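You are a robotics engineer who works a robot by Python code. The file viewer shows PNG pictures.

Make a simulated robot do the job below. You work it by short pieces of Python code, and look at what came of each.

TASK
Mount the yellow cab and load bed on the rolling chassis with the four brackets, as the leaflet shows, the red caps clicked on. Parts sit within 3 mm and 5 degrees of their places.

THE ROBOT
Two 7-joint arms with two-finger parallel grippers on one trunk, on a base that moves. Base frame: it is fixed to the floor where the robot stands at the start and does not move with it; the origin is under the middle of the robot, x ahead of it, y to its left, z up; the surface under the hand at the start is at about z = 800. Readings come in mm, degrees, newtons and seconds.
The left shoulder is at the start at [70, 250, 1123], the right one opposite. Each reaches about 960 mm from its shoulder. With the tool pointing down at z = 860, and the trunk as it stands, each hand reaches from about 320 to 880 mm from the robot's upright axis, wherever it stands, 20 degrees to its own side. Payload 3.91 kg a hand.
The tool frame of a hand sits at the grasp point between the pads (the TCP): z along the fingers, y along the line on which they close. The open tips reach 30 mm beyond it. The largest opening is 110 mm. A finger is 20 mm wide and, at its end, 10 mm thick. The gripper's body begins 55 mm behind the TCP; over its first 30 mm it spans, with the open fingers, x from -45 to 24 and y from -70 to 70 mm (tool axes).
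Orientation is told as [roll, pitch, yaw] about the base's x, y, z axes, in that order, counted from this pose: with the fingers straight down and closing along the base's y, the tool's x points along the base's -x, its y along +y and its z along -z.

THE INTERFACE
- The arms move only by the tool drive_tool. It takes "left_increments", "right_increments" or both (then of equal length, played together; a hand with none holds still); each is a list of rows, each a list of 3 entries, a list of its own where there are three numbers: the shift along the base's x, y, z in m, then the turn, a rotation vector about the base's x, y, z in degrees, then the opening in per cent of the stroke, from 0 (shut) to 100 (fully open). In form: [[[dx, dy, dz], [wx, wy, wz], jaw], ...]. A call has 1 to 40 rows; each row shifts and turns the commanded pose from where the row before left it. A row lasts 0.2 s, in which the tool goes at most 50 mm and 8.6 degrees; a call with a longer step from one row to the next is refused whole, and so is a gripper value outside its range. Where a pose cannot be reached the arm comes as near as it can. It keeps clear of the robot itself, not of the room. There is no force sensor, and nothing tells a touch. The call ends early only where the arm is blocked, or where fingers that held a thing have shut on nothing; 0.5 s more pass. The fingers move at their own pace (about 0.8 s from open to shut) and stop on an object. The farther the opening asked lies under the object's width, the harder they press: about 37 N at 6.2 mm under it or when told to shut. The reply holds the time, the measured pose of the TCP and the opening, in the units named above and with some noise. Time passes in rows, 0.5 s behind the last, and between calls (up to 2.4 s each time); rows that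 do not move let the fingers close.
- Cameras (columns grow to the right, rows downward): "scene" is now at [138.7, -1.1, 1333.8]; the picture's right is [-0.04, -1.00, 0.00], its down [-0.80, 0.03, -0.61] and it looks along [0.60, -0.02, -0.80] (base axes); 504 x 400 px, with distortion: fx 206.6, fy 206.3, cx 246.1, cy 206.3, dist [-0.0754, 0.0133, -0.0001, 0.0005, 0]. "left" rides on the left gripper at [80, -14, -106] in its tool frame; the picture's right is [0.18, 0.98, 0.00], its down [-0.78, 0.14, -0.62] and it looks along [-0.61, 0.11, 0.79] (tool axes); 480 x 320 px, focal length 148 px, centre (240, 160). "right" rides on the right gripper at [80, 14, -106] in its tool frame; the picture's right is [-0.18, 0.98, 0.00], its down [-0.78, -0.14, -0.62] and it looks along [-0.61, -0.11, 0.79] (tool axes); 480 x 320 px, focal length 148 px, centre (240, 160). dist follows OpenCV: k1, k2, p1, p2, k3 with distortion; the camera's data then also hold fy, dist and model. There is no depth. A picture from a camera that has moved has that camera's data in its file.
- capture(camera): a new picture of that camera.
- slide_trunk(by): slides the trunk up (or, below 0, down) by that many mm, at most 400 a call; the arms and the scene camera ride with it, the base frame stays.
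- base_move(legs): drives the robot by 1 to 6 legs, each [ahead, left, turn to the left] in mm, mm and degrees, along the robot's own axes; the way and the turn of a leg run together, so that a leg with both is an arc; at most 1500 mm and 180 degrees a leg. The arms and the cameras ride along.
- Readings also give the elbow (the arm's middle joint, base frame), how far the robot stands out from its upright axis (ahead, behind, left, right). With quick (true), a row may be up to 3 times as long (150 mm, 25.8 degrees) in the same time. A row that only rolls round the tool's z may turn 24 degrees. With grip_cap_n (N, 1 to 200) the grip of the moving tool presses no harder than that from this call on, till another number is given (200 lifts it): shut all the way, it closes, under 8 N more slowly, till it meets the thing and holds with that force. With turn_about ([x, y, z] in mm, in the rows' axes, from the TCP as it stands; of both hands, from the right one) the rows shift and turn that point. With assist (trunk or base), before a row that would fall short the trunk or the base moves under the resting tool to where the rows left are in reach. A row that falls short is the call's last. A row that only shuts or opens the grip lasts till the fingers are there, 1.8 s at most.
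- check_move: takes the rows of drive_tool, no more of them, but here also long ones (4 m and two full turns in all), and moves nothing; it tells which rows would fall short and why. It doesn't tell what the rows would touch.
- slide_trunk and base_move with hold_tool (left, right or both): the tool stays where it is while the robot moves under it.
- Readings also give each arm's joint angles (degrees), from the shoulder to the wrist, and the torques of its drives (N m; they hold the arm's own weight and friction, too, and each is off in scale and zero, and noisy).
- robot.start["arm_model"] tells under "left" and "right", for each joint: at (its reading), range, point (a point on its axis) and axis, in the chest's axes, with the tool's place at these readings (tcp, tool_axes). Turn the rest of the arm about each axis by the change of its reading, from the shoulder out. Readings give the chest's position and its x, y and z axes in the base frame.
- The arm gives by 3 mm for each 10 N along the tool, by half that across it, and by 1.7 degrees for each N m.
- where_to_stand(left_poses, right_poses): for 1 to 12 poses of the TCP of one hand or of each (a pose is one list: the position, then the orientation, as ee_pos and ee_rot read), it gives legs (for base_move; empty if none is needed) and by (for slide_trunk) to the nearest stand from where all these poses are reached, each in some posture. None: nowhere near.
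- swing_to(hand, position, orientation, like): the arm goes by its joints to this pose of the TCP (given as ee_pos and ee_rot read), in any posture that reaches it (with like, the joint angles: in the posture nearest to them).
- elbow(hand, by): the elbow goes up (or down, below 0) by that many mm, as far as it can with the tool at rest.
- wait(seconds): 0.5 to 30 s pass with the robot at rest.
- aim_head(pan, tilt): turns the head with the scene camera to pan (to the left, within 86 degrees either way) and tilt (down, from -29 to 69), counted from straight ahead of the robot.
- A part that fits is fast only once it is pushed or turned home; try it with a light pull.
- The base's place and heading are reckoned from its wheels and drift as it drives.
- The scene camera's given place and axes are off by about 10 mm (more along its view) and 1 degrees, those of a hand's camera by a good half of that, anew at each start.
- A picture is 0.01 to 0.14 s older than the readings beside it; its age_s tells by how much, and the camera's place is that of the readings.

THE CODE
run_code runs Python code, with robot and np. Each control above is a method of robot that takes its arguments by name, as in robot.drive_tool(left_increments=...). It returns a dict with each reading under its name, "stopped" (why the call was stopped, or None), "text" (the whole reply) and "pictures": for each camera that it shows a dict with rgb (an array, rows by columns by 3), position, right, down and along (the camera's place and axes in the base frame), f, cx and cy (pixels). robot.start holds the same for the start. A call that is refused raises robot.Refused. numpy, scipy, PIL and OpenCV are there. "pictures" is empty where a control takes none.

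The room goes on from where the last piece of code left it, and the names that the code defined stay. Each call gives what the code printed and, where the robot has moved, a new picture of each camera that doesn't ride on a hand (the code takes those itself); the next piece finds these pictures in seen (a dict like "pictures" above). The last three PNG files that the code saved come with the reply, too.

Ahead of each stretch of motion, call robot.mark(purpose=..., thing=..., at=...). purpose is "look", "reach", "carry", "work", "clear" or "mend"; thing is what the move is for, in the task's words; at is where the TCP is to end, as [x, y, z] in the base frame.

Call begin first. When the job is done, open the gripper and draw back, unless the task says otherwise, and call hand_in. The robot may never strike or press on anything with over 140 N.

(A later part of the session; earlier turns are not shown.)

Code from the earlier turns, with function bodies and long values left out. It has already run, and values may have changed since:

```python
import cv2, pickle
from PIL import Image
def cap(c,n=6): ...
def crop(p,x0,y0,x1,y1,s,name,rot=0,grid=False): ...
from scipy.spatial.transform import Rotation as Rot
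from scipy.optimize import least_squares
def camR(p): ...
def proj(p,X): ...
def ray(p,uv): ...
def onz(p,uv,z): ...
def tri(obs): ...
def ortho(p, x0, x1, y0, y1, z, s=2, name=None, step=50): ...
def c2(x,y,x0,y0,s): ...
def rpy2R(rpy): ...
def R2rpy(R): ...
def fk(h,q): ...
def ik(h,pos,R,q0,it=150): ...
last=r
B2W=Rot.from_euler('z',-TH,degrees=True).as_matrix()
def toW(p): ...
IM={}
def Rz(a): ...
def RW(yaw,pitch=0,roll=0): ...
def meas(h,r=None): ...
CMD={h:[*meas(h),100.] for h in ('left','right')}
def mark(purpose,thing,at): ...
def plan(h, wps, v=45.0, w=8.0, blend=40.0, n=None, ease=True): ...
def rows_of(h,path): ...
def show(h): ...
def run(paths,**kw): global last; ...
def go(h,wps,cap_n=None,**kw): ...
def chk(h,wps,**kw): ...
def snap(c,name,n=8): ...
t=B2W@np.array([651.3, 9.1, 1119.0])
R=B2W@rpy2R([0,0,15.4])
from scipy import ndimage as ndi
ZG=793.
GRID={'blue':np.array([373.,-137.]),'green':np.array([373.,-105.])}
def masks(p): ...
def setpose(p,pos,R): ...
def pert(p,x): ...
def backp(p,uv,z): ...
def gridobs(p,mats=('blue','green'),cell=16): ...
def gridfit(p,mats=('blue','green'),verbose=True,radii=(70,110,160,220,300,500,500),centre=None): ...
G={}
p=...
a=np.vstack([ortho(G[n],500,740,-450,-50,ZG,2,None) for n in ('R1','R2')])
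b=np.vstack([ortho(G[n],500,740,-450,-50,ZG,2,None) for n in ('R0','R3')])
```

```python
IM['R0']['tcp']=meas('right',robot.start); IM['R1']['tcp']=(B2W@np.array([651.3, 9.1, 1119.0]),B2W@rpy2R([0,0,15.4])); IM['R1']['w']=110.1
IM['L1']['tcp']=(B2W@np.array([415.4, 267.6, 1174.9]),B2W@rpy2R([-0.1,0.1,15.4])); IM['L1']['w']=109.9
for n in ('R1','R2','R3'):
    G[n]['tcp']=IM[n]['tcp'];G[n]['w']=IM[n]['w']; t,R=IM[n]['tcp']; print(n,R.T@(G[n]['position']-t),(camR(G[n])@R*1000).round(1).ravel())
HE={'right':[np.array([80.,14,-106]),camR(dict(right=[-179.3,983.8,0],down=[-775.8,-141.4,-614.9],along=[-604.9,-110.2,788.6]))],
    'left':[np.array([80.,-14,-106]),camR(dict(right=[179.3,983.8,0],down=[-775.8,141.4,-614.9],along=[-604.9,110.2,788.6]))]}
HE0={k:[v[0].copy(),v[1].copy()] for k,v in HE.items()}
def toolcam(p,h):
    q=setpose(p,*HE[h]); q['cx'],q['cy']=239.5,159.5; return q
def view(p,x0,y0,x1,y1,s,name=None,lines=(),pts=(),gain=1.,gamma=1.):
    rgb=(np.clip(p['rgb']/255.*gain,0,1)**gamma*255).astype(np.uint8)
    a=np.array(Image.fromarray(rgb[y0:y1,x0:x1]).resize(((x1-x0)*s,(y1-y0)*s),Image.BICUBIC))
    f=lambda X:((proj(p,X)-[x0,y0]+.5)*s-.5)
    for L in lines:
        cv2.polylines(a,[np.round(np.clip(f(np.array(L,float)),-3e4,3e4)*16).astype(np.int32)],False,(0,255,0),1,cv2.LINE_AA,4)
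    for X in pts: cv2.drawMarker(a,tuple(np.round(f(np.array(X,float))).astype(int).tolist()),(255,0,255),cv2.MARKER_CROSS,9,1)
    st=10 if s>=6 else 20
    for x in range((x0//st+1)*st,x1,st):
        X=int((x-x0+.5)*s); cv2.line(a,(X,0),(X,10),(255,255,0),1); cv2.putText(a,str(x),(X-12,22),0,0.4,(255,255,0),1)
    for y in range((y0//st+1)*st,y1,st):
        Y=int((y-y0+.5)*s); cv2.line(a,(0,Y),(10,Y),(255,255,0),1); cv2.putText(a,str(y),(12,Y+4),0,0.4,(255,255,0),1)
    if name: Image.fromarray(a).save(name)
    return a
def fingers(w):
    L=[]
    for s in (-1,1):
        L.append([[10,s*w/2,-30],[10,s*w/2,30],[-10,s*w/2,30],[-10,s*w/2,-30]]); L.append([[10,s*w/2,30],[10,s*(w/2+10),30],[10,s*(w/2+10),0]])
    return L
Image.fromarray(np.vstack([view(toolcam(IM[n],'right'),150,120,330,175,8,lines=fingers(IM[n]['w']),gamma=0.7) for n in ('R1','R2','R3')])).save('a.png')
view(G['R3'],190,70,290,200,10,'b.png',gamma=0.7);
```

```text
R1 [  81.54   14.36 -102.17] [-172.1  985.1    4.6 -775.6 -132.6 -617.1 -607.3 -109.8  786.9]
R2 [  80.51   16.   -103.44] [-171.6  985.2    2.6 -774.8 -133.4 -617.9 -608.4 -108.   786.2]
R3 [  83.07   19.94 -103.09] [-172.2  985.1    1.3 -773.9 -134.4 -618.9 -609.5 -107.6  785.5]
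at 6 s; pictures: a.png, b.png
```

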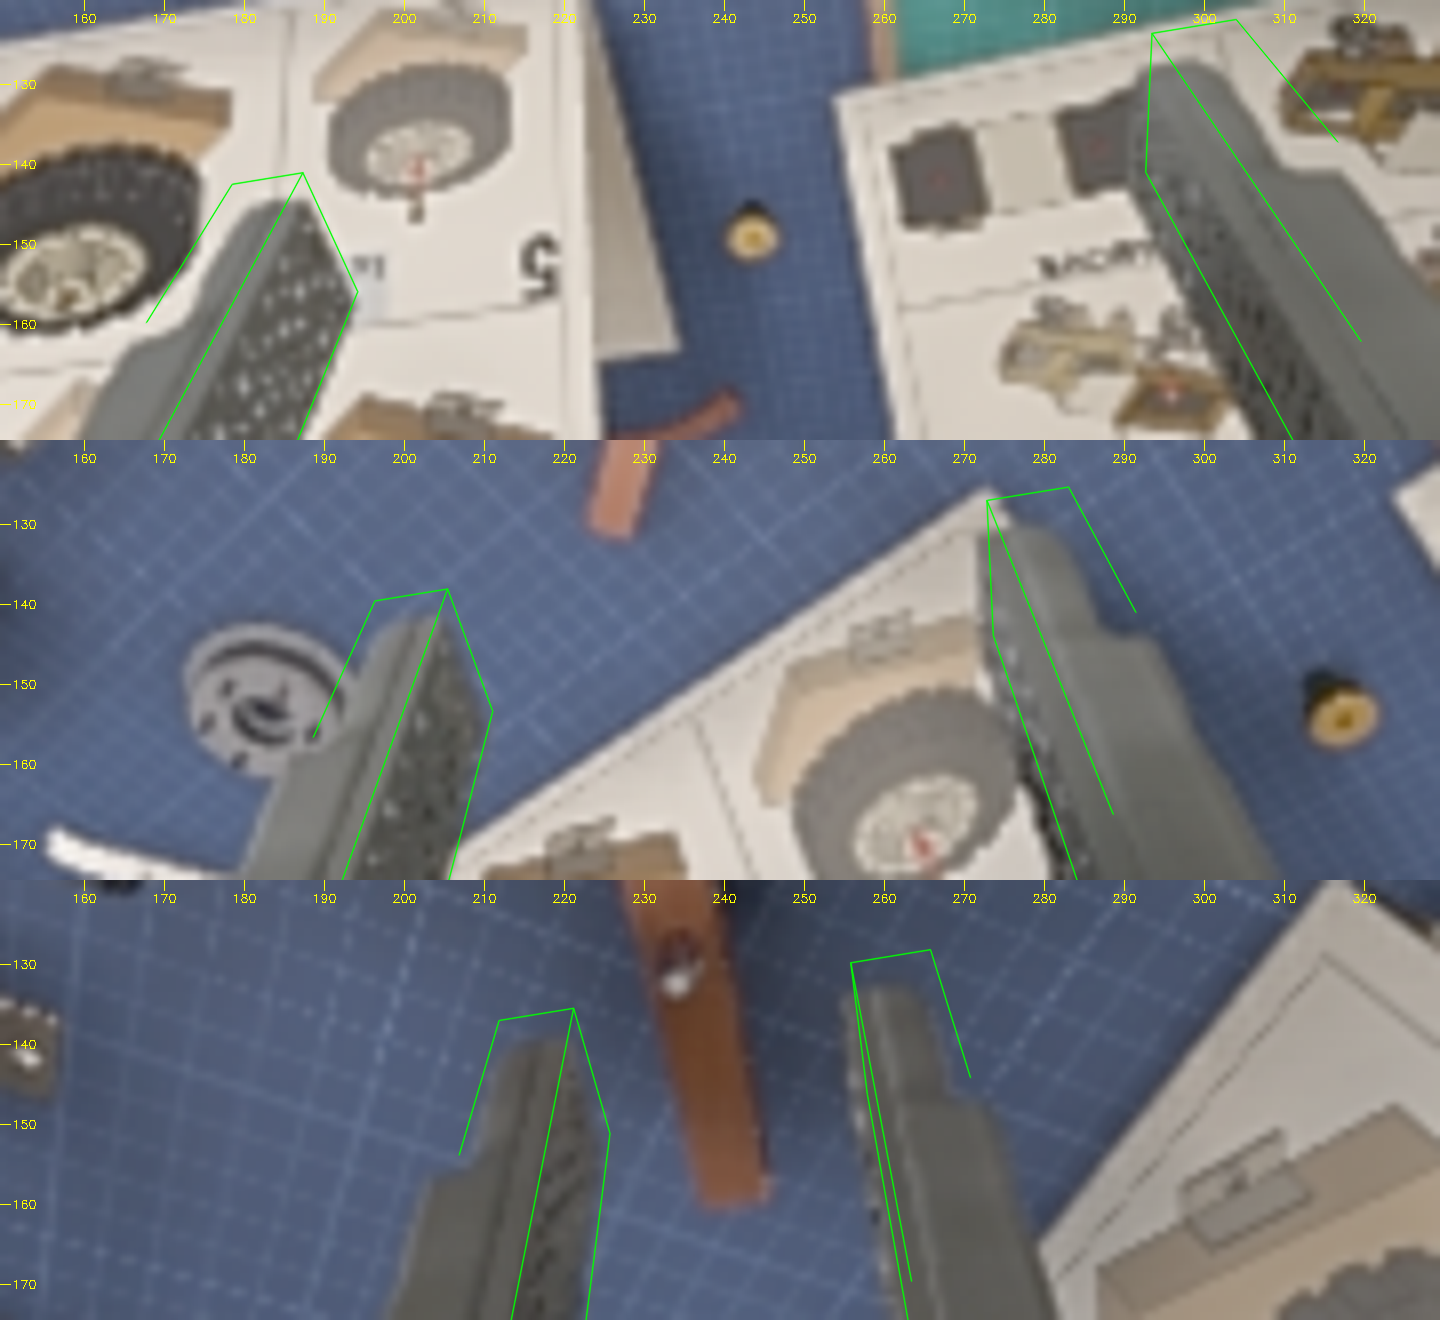

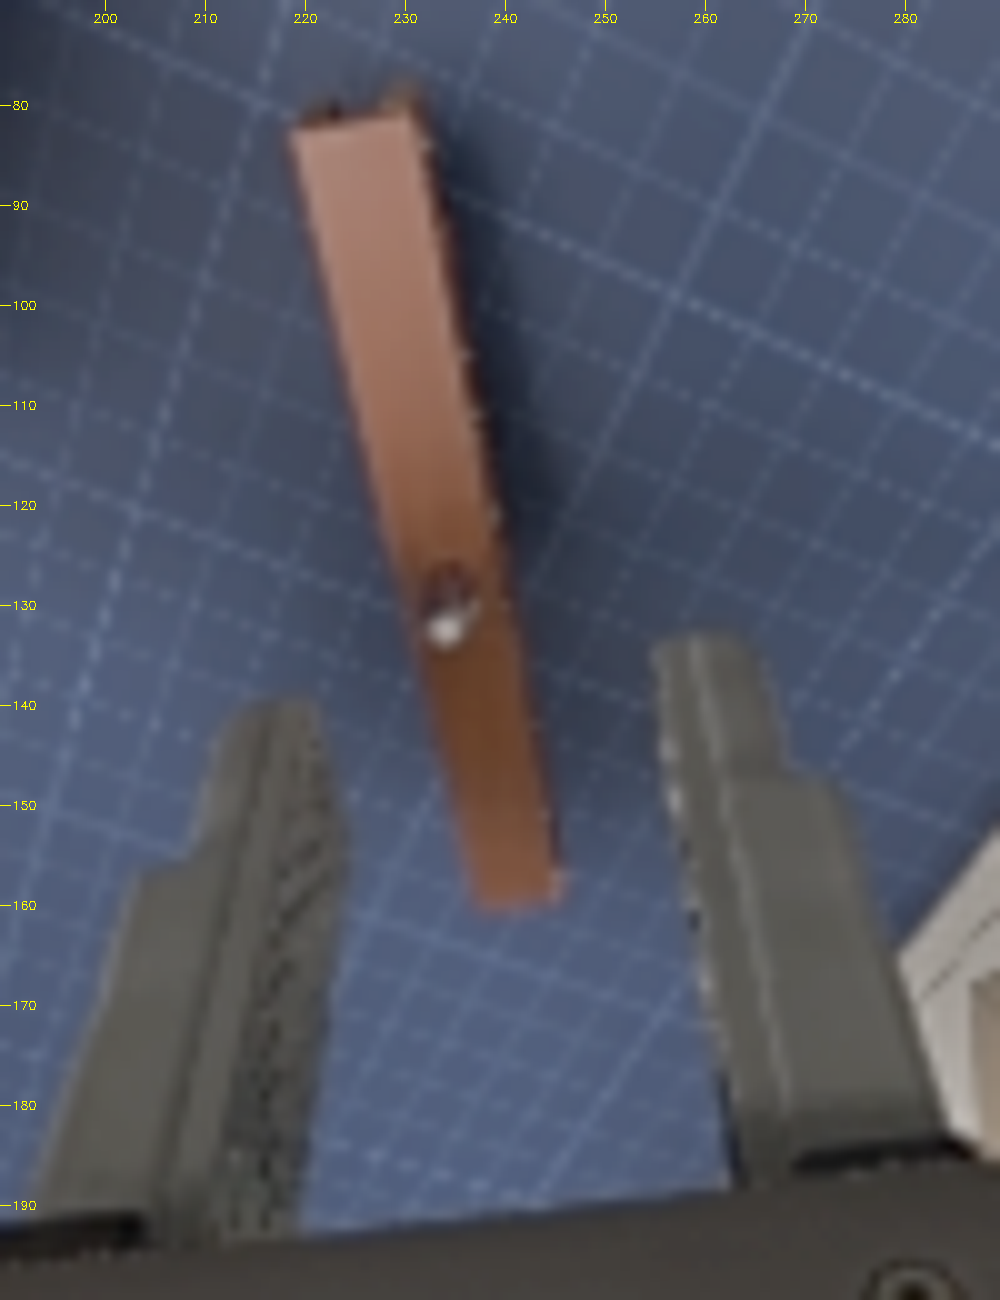

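```python
def edgepts(p,A,B,rng=2.0,step=2.0,thr=6):
    a,b=proj(p,np.array([A,B],float)); L=np.linalg.norm(b-a)
    if L<1 or L>2000: return []
    t=(b-a)/L; nrm=np.array([-t[1],t[0]]); img=p['rgb'].astype(np.float32); out=[]
    n=max(2,int(L/step)); ds=np.arange(-rng-.5,rng+.51,0.125)
    for f in (np.arange(n)+.5)/n:
        c=a+(b-a)*f
        if not(3<c[0]<img.shape[1]-4 and 3<c[1]<img.shape[0]-4): continue
        U=(c+ds[:,None,None]*nrm+np.array([-.7,0,.7])[None,:,None]*t).astype(np.float32)
        pr=cv2.remap(img,U[...,0],U[...,1],cv2.INTER_CUBIC).mean(1)
        g=np.linalg.norm(pr[8:]-pr[:-8],axis=1); i=g.argmax()
        if g[i]<thr or i==0 or i==len(g)-1: continue
        out.append(c+nrm*ds[i+4])
    return out
def edgefit(model,x0,sig,rngs=(2.5,1.5,1.2),verbose=True):
    # model(x) -> list of (picture, A, B)
    x0=np.array(x0,float); x=x0.copy(); sig=np.array(sig,float)
    for rng in rngs:
        E=[np.array(edgepts(p,A,B,rng)).reshape(-1,2) for p,A,B in model(x)]
        def res(x):
            r=[]
            for (p,A,B),e in zip(model(x),E):
                if len(e)==0: continue
                a,b=proj(p,np.array([A,B],float)); t=(b-a)/np.linalg.norm(b-a); r.append((e-a)@np.array([-t[1],t[0]])/0.25/max(1,(len(e)/6)**.5))
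            return np.r_[np.concatenate(r),(x-x0)/sig]
        s=least_squares(res,x,loss='soft_l1',x_scale=sig); x=s.x
    if verbose: print('fit',x,'sd',np.sqrt(np.diag(np.linalg.inv(s.jac.T@s.jac))),'n',len(s.fun),'med',round(np.median(np.abs(s.fun)),2))
    return x
def rect(cu,cv,yaw,L,W,z):
    R=Rz(yaw); return [np.array([cu,cv,z])+R@np.array([a*L/2,b*W/2,0]) for a,b in ((-1,-1),(1,-1),(1,1),(-1,1),(-1,-1))]
def shr(A,B,f=0.15): return A+(B-A)*f,B+(A-B)*f
def rectmodel(ims):
    def m(x):
        c=rect(*x); return [(p,*shr(c[i],c[i+1])) for p in ims for i in range(4)]
    return m
xb=edgefit(rectmodel([G['R1'],G['R2'],G['R3']]),[610.8,-274,-58.3,100,13,805],[3,3,2,3,2,4])
def handeye(h,names,verbose=True):
    # G pose = Gt * (W pose); returns and stores
    def unpack(x): return HE0[h][0]+x[:3],HE0[h][1]@Rot.from_rotvec(x[3:6],degrees=True).as_matrix().T,x[6:9],Rot.from_rotvec(x[9:12],degrees=True).as_matrix()
    def res(x):
        c,Rc,d,Rg=unpack(x); r=[]
        for n in names:
            t,R=G[n]['tcp']; s=max(0.3,(G[n]['position'][2]-ZG)/600)
            r+=list((Rg@(t+R@c-GC)+GC+d-G[n]['position'])/s)
            r+=list(Rot.from_matrix(Rg@R@Rc.T@camR(G[n])).as_rotvec(degrees=True)/0.12)
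        return np.r_[r,x[:3]/[3,3,1.5],x[3:6]/0.6,x[6:9]/10,x[9:11]/0.1,x[11]/1]
    s=least_squares(res,np.zeros(12),loss='soft_l1'); c,Rc,d,Rg=unpack(s.x); HE[h]=[c,Rc]; GT[h]=(d,Rg)
    if verbose: print(h,'x',s.x); print(s.fun[:-12].reshape(-1,6))
GC=np.array([550.,-200,850]); GT={}
def W2G(h,t,R=None):
    d,Rg=GT[h]; return (Rg@(np.array(t)-GC)+GC+d) if R is None else (Rg@(np.array(t)-GC)+GC+d,Rg@R)
def G2W(h,t,R=None):
    d,Rg=GT[h]; return (Rg.T@(np.array(t)-GC-d)+GC) if R is None else (Rg.T@(np.array(t)-GC-d)+GC,Rg.T@R)
handeye('right',['R1','R2','R3'])
t,R=W2G('right',*meas('right')); print(t,R2rpy(R))
Image.fromarray(np.vstack([view(toolcam(IM[n],'right'),150,120,330,175,8,lines=fingers(IM[n]['w']),gamma=0.7) for n in ('R1','R2','R3')])).save('a.png')
view(G['R3'],190,70,290,170,10,'b.png',gamma=0.7,lines=[rect(*xb)]);
```

```text
fit [ 610.28 -272.71  -56.58   98.55   12.31  809.69] sd [0.17 0.33 0.2  0.47 0.15 0.81] n 132 med 0.18
right x [ 6.84  0.8   0.06  0.17 -0.14  0.33  6.39 -0.95 -2.88 -0.05 -0.03  0.77]
[[ 0.29 -0.42  1.18  0.57 -0.5   0.09]
 [ 0.05  2.25 -0.78 -0.12  0.04 -0.13]
 [-0.17 -0.39  0.05  0.27  0.65  0.13]]
[ 621.43 -278.81  863.22] [ -0.4   -0.06 -55.93]
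at 6 s; pictures: a.png, b.png
```

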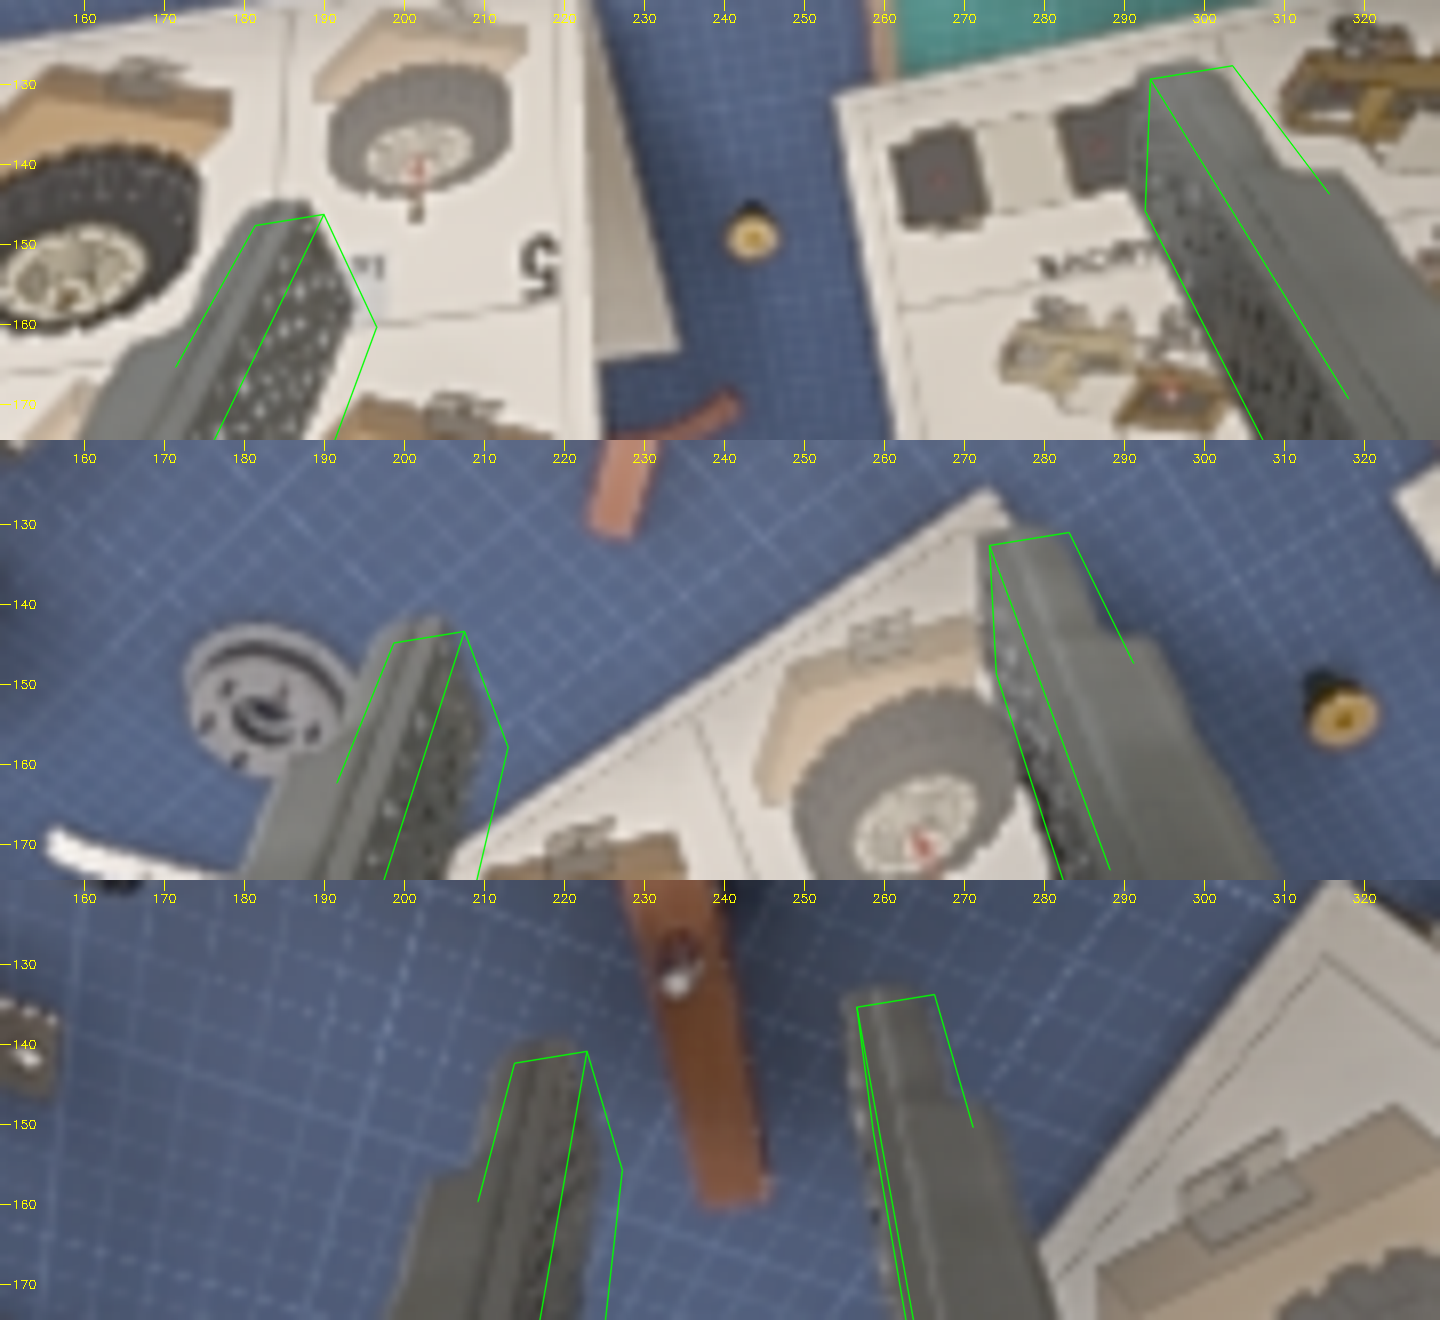

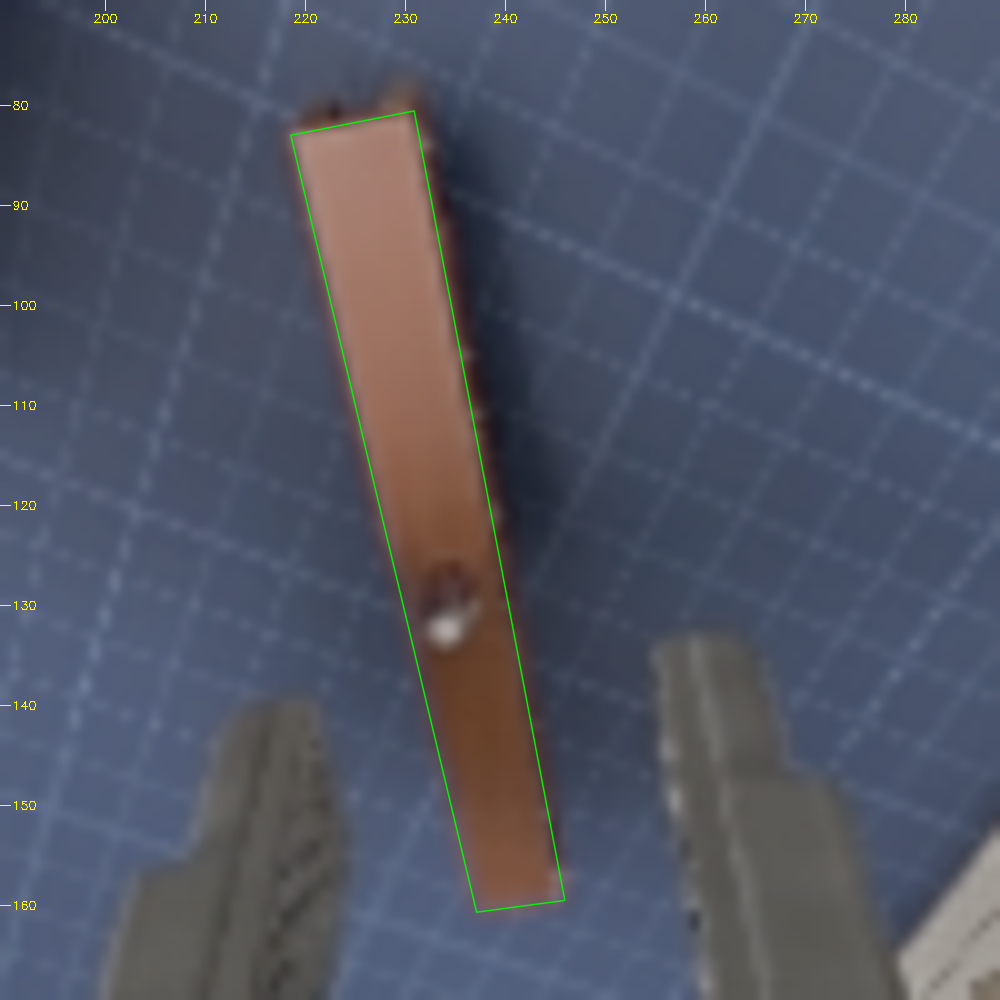

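```python
def fingermodel(h,names,Rc):
    def m(x):
        out=[]
        for n in names:
            p=setpose(IM[n],x[:3],Rc@Rz(x[3]).T); p['cx'],p['cy']=239.5,159.5; w=IM[n]['w']/2
            for s in (-1,1):
                out+=[(p,[-9.7,s*w,20],[-9.7,s*w,-20]),(p,[9.5,s*(w+x[4]),24],[9.5,s*(w+x[4]),8]),(p,[9.5,s*(w+x[5]),-4],[9.5,s*(w+x[5]),-30]),(p,[9.2,s*(w+2),29.2],[9.2,s*(w+6),29.2])]
        return out
    return m
fm=fingermodel('right',['R1','R2','R3'],HE['right'][1])
xf=edgefit(fm,[83.5,16,-106,0,9.5,14.5],[4,4,4,0.5,1,2])
Image.fromarray(np.vstack([view(fm(xf)[8*i][0],150,120,330,175,8,lines=[s[1:] for s in fm(xf)[8*i:8*i+8]],gamma=0.7) for i in range(3)])).save('a.png')
Image.fromarray(np.vstack([ortho(G[n],410,525,-580,-135,859,3.4,None,step=20) for n in ('R0','R1','R2')])).save('b.png')
```

```text
fit [  84.51   14.84 -108.13   -0.95    9.35   13.61] sd [0.12 0.2  0.3  0.1  0.12 0.09] n 188 med 0.97
at 6 s; pictures: a.png, b.png
```

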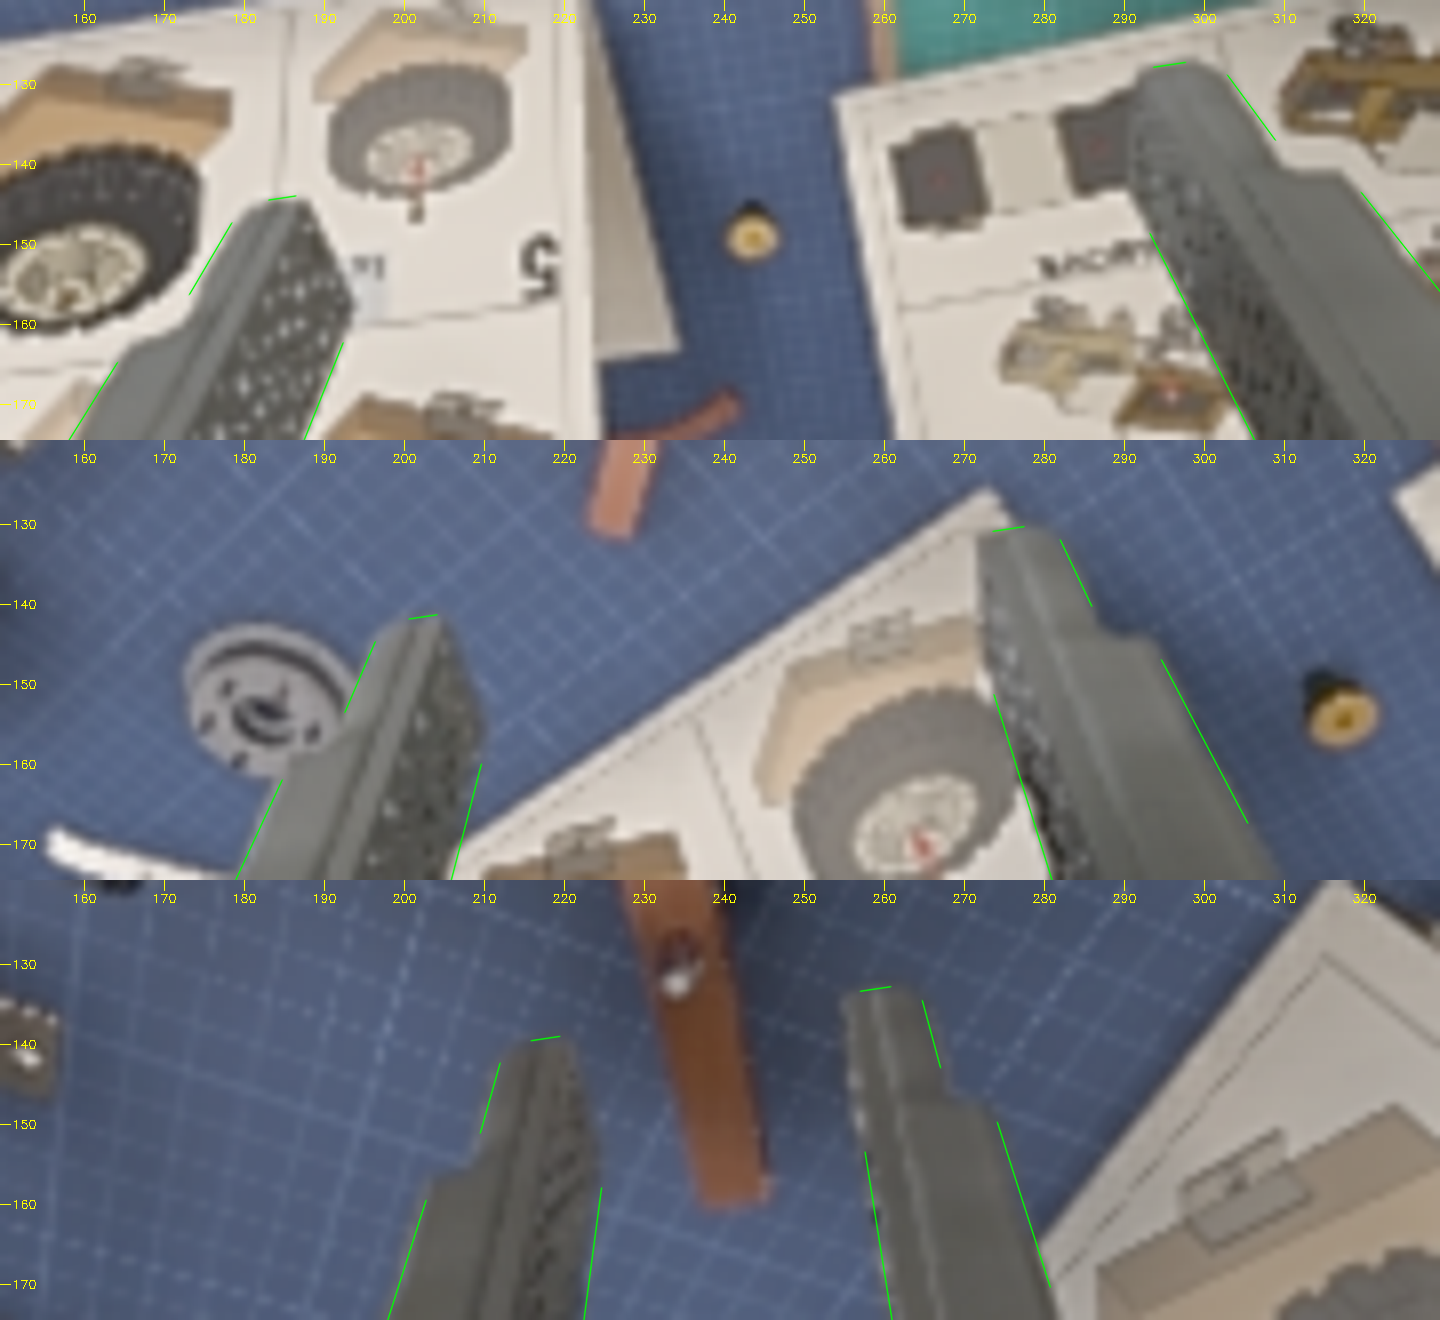

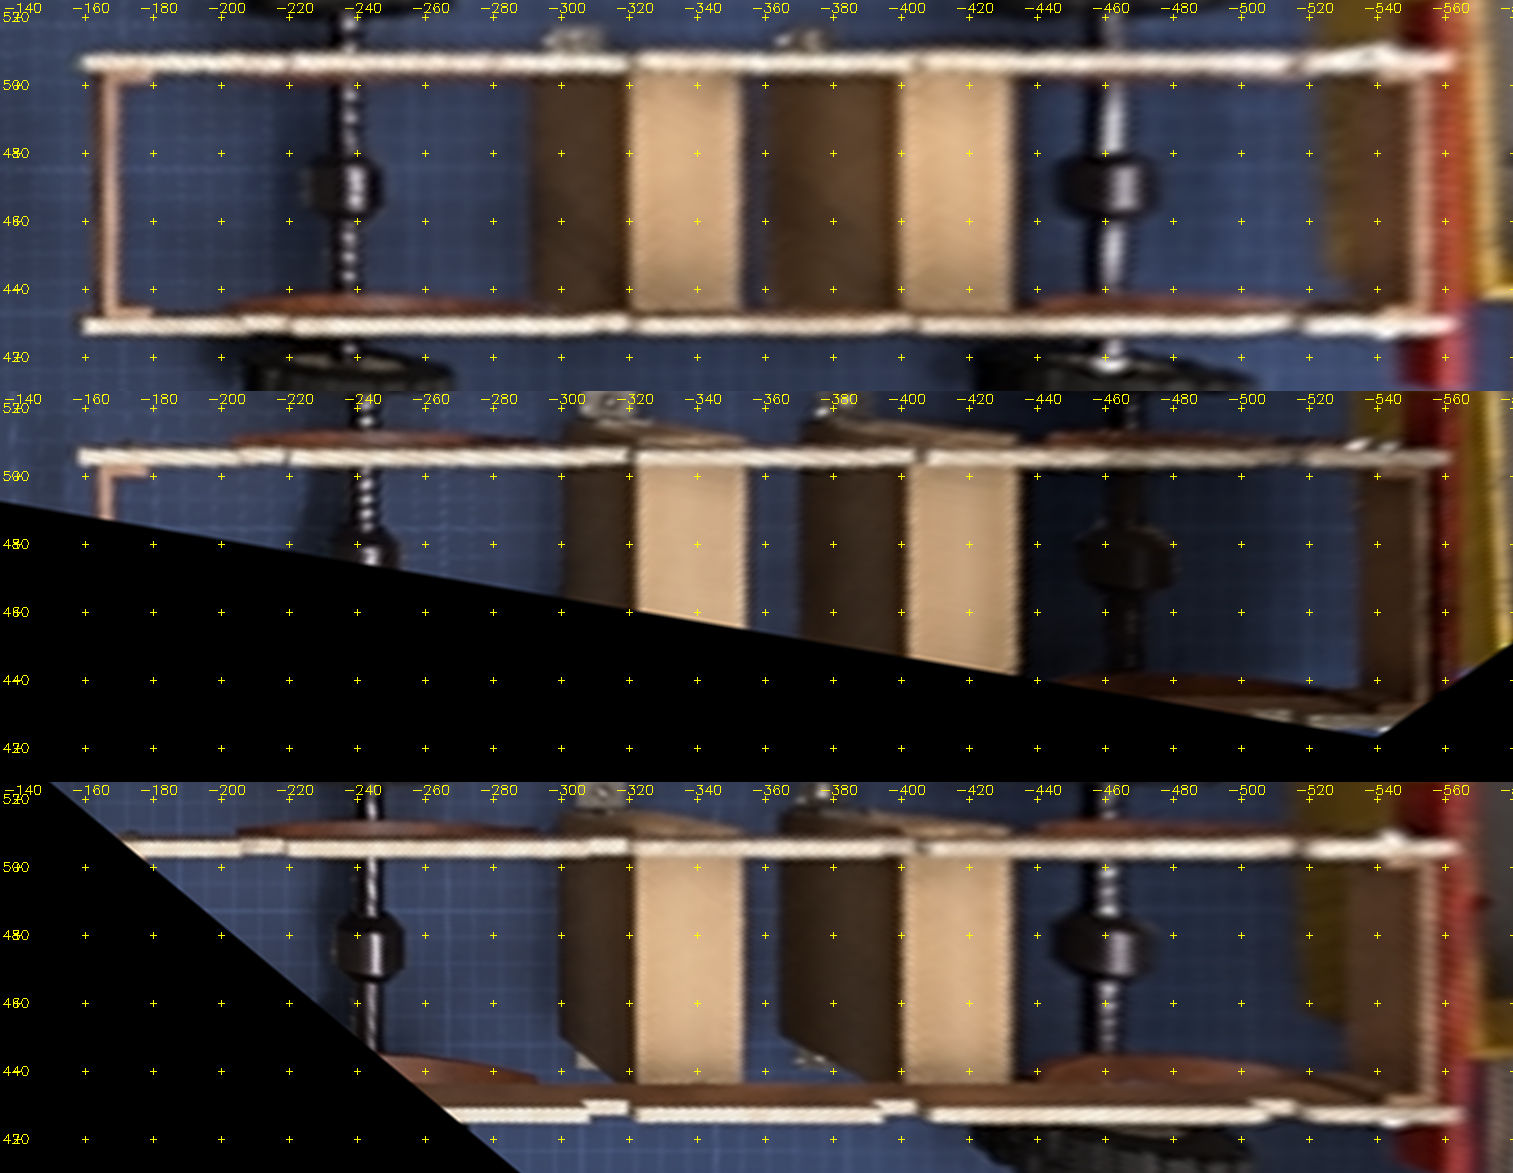

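```python
PRI={'right':np.array([4.5,0.8,-2.1,-0.62])}
def handeye(h,names,verbose=True):
    def unpack(x): return HE0[h][0]+x[:3],HE0[h][1]@Rot.from_rotvec(x[3:6],degrees=True).as_matrix().T,x[6:9],Rot.from_rotvec(x[9:12],degrees=True).as_matrix()
    pr=PRI.get(h); 
    def res(x):
        c,Rc,d,Rg=unpack(x); r=[]
        for n in names:
            t,R=G[n]['tcp']; s=max(0.5,(G[n]['position'][2]-ZG)/400)
            r+=list((Rg@(t+R@c-GC)+GC+d-G[n]['position'])/s)
            r+=list(Rot.from_matrix(Rg@R@Rc.T@camR(G[n])).as_rotvec(degrees=True)/0.12)
        pp=np.r_[x[:3]/3,x[5]/0.6] if pr is None else np.r_[(x[:3]-pr[:3])/0.6,(x[5]-pr[3])/0.25]
        return np.r_[r,pp,x[3:5]/0.6,x[6:9]/10,x[9:11]/0.1,x[11]/1]
    s=least_squares(res,np.zeros(12)); c,Rc,d,Rg=unpack(s.x); HE[h]=[c,Rc]; GT[h]=(d,Rg)
    if verbose: print(h,'x',s.x); print(s.fun[:-12].reshape(-1,6))
handeye('right',['R1','R2','R3'])
def tcpG(n):
    p=G[n]; c,Rc=HE[p.get('cam','right' if n[0]=='R' else 'left')]; R=camR(p).T@Rc; return p['position']-R@c,R
def look(h,n,mats=('blue',),nn=8):
    p=snap(h,n,nn); t,R=W2G(h,*p['tcp']); c,Rc=HE[h]; q=setpose(p,t+R@c,Rc@R.T); q['cx'],q['cy']=239.5,159.5
    G[n]=q
    try: G[n]=gridfit(q,mats,radii=(150,300,500,500))
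    except Exception as e: print('gridfit failed',e)
    t,R=tcpG(n); print(n,'tcpG',t,R2rpy(R)); return G[n]
def target(h,n,tG,RG):
    # commanded pose that brings the tool from where picture n shows it to (tG,RG)
    t,R=tcpG(n); ct,cR=G[n]['cmd']; Rg=GT[h][1]
    if np.isscalar(RG): RG=RW(RG)
    return ct+Rg.T@(np.array(tG)-t), Rg.T@RG@R.T@Rg@cR
def grip(h,mm,cap_n=None):
    return run({h:[(CMD[h][0],CMD[h][1],mm/1.1)]},**({'grip_cap_n':cap_n} if cap_n else {}))
print(tcpG('R3')[0],R2rpy(tcpG('R3')[1]))
t,R=target('right','R3',[610.3,-272.7,826.5],-56.6); print(t,R2rpy(R))
go('right',[(t,R,28)],v=25)
grip('right',0,30)
p=look('right','R4')
view(p,160,50,320,200,8,'a.png',gamma=0.7,lines=[rect(*xb)]);
```

```text
right x [ 5.18  0.79 -2.09  0.22 -0.15 -0.41  5.19  0.25 -5.05  0.   -0.06  0.03]
[[ 1.07  0.61  0.8   0.56 -0.75  0.19]
 [ 0.34  1.96 -0.55 -0.08  0.02 -0.04]
 [-0.74 -1.55  0.01  0.47  0.78  0.23]]
[ 619.72 -277.8   861.14] [ -0.31  -0.13 -56.7 ]
[ 603.55 -272.9   830.37] [  0.3    0.13 -56.9 ]
right t 7.1 pos [ 604.53 -273.16  832.1 ] rpy [  0.1  -0.1 -57. ] err [ 0.98 -0.26  1.73] w 29.7 
   q [82.8, 28.7, -95.8, 102.6, -98.6, 82.3, -47.9] tau [24.71, -0.18, 7.4, -0.48, -0.06, -0.09, 0.08] stopped None
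right t 7.8 pos [ 604.21 -273.17  831.7 ] rpy [  0.1   0.2 -56.9] err [ 0.67 -0.28  1.33] w 11.2 
   q [82.6, 28.8, -95.7, 102.6, -98.5, 82.2, -48.0] tau [24.15, -0.42, 7.93, -0.87, -0.08, -0.11, -0.02] stopped None
gridfit n 176 med 0.195 dpos [ 0.33 -0.56 -1.25] drot [-0.03 -0.03 -0.09]
R4 tcpG [ 609.72 -273.56  825.51] [  0.16   0.13 -56.96]
at 8 s; pictures: scene, a.png
```

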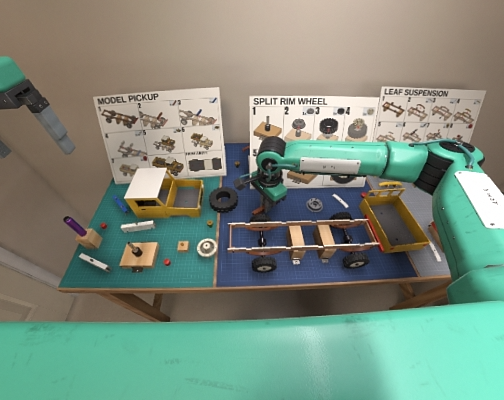

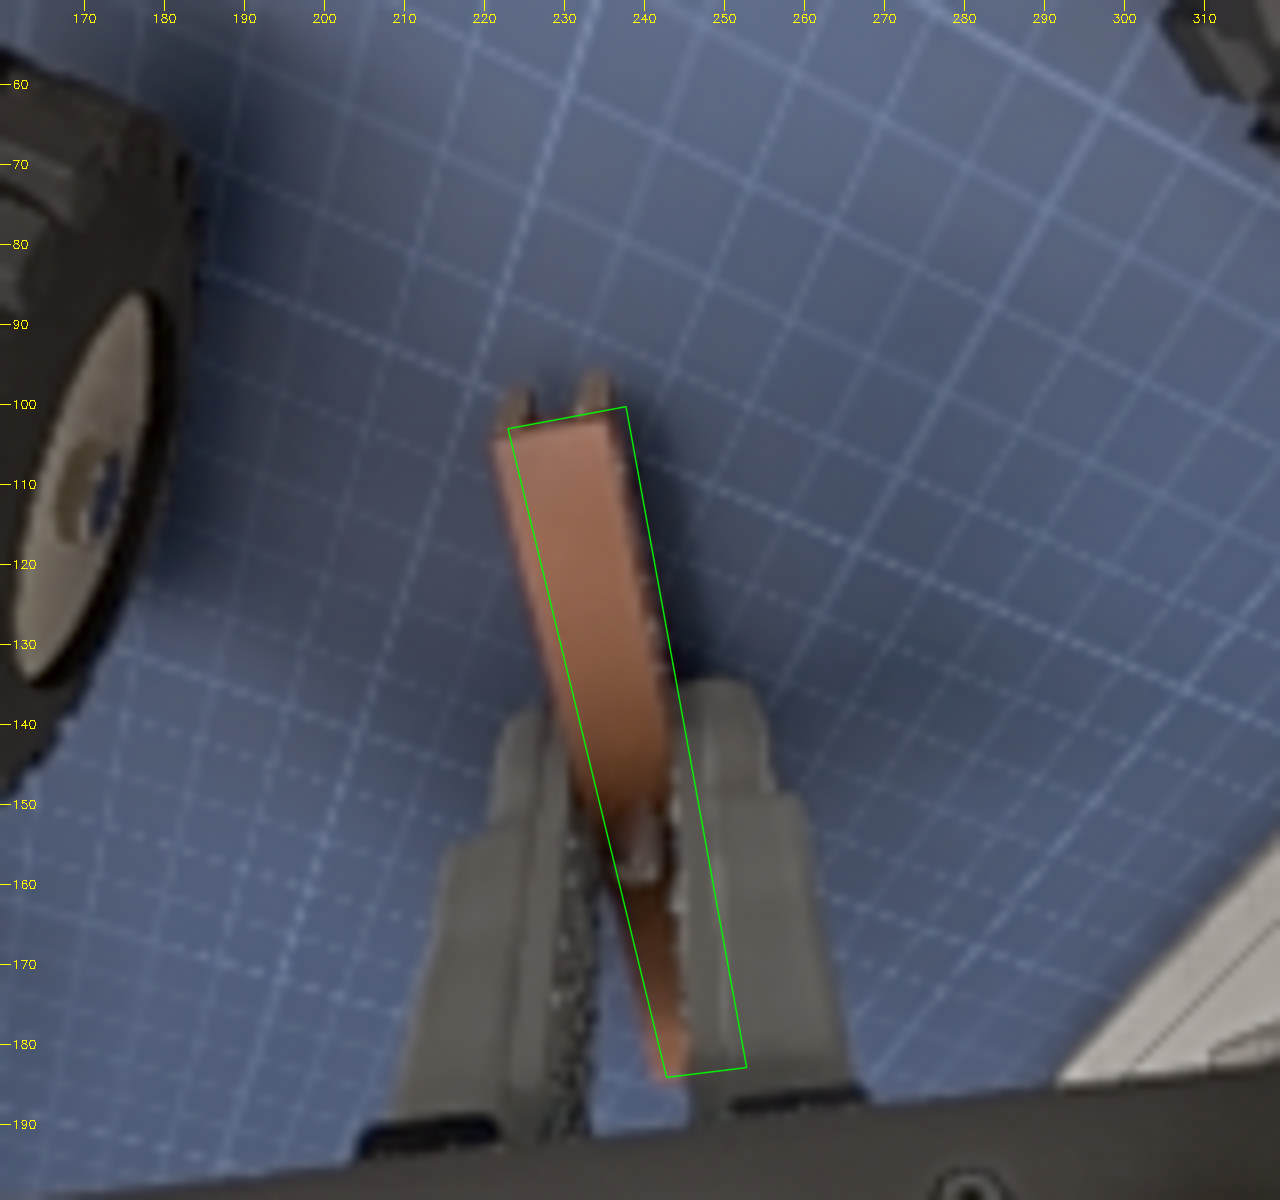

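```python
p=G['R4']
for uv in ((510,385),(607,368)): print('foot',onz(p,c2(*uv,160,50,8),ZG))
for z in (808,809,810,811): print(z,[onz(p,c2(*uv,160,50,8),z) for uv in ((495,440),(608,420),(655,1080))])
mark('carry','brown bracket',[463,-510,890])
c=CMD['right'][0]
go('right',[(c+[0,0,95],None,None),([540,-380,955],-30,None),([470,-488,945],0,None)],blend=45)
p=look('right','R5')
view(p,0,0,480,220,3,'a.png',gamma=0.7); view(p,160,50,320,200,8,'b.png',gamma=0.7); ortho(p,410,525,-580,-300,861,5,'c.png',step=20);
```

```text
foot [ 576.94 -235.72  793.  ]
foot [ 586.39 -229.68  793.  ]
808 [array([ 577.16, -237.14,  808.  ]), array([ 587.26, -230.62,  808.  ]), array([ 631.62, -320.14,  808.  ])]
809 [array([ 577.15, -236.8 ,  809.  ]), array([ 587.16, -230.33,  809.  ]), array([ 631.18, -319.14,  809.  ])]
810 [array([ 577.14, -236.47,  810.  ]), array([ 587.07, -230.04,  810.  ]), array([ 630.73, -318.14,  810.  ])]
811 [array([ 577.13, -236.13,  811.  ]), array([ 586.98, -229.76,  811.  ]), array([ 630.29, -317.14,  811.  ])]
right t 10.9 pos [ 471.93 -490.8   944.6 ] rpy [-0.1  0.1 -0.1] err [ 1.93 -2.8  -0.4 ] w 11.1 
   q [91.1, 69.0, -88.0, 133.3, -87.7, 91.9, -115.4] tau [14.95, -2.14, 6.04, -2.57, -0.11, -0.08, 0.08] stopped None
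gridfit n 182 med 0.162 dpos [-0.95 -0.71  0.34] drot [ 0.13 -0.07  0.01]
R5 tcpG [ 476.36 -491.03  939.88] [ 0.03 -0.03 -0.06]
at 11 s; pictures: scene, a.png, b.png, c.png
```

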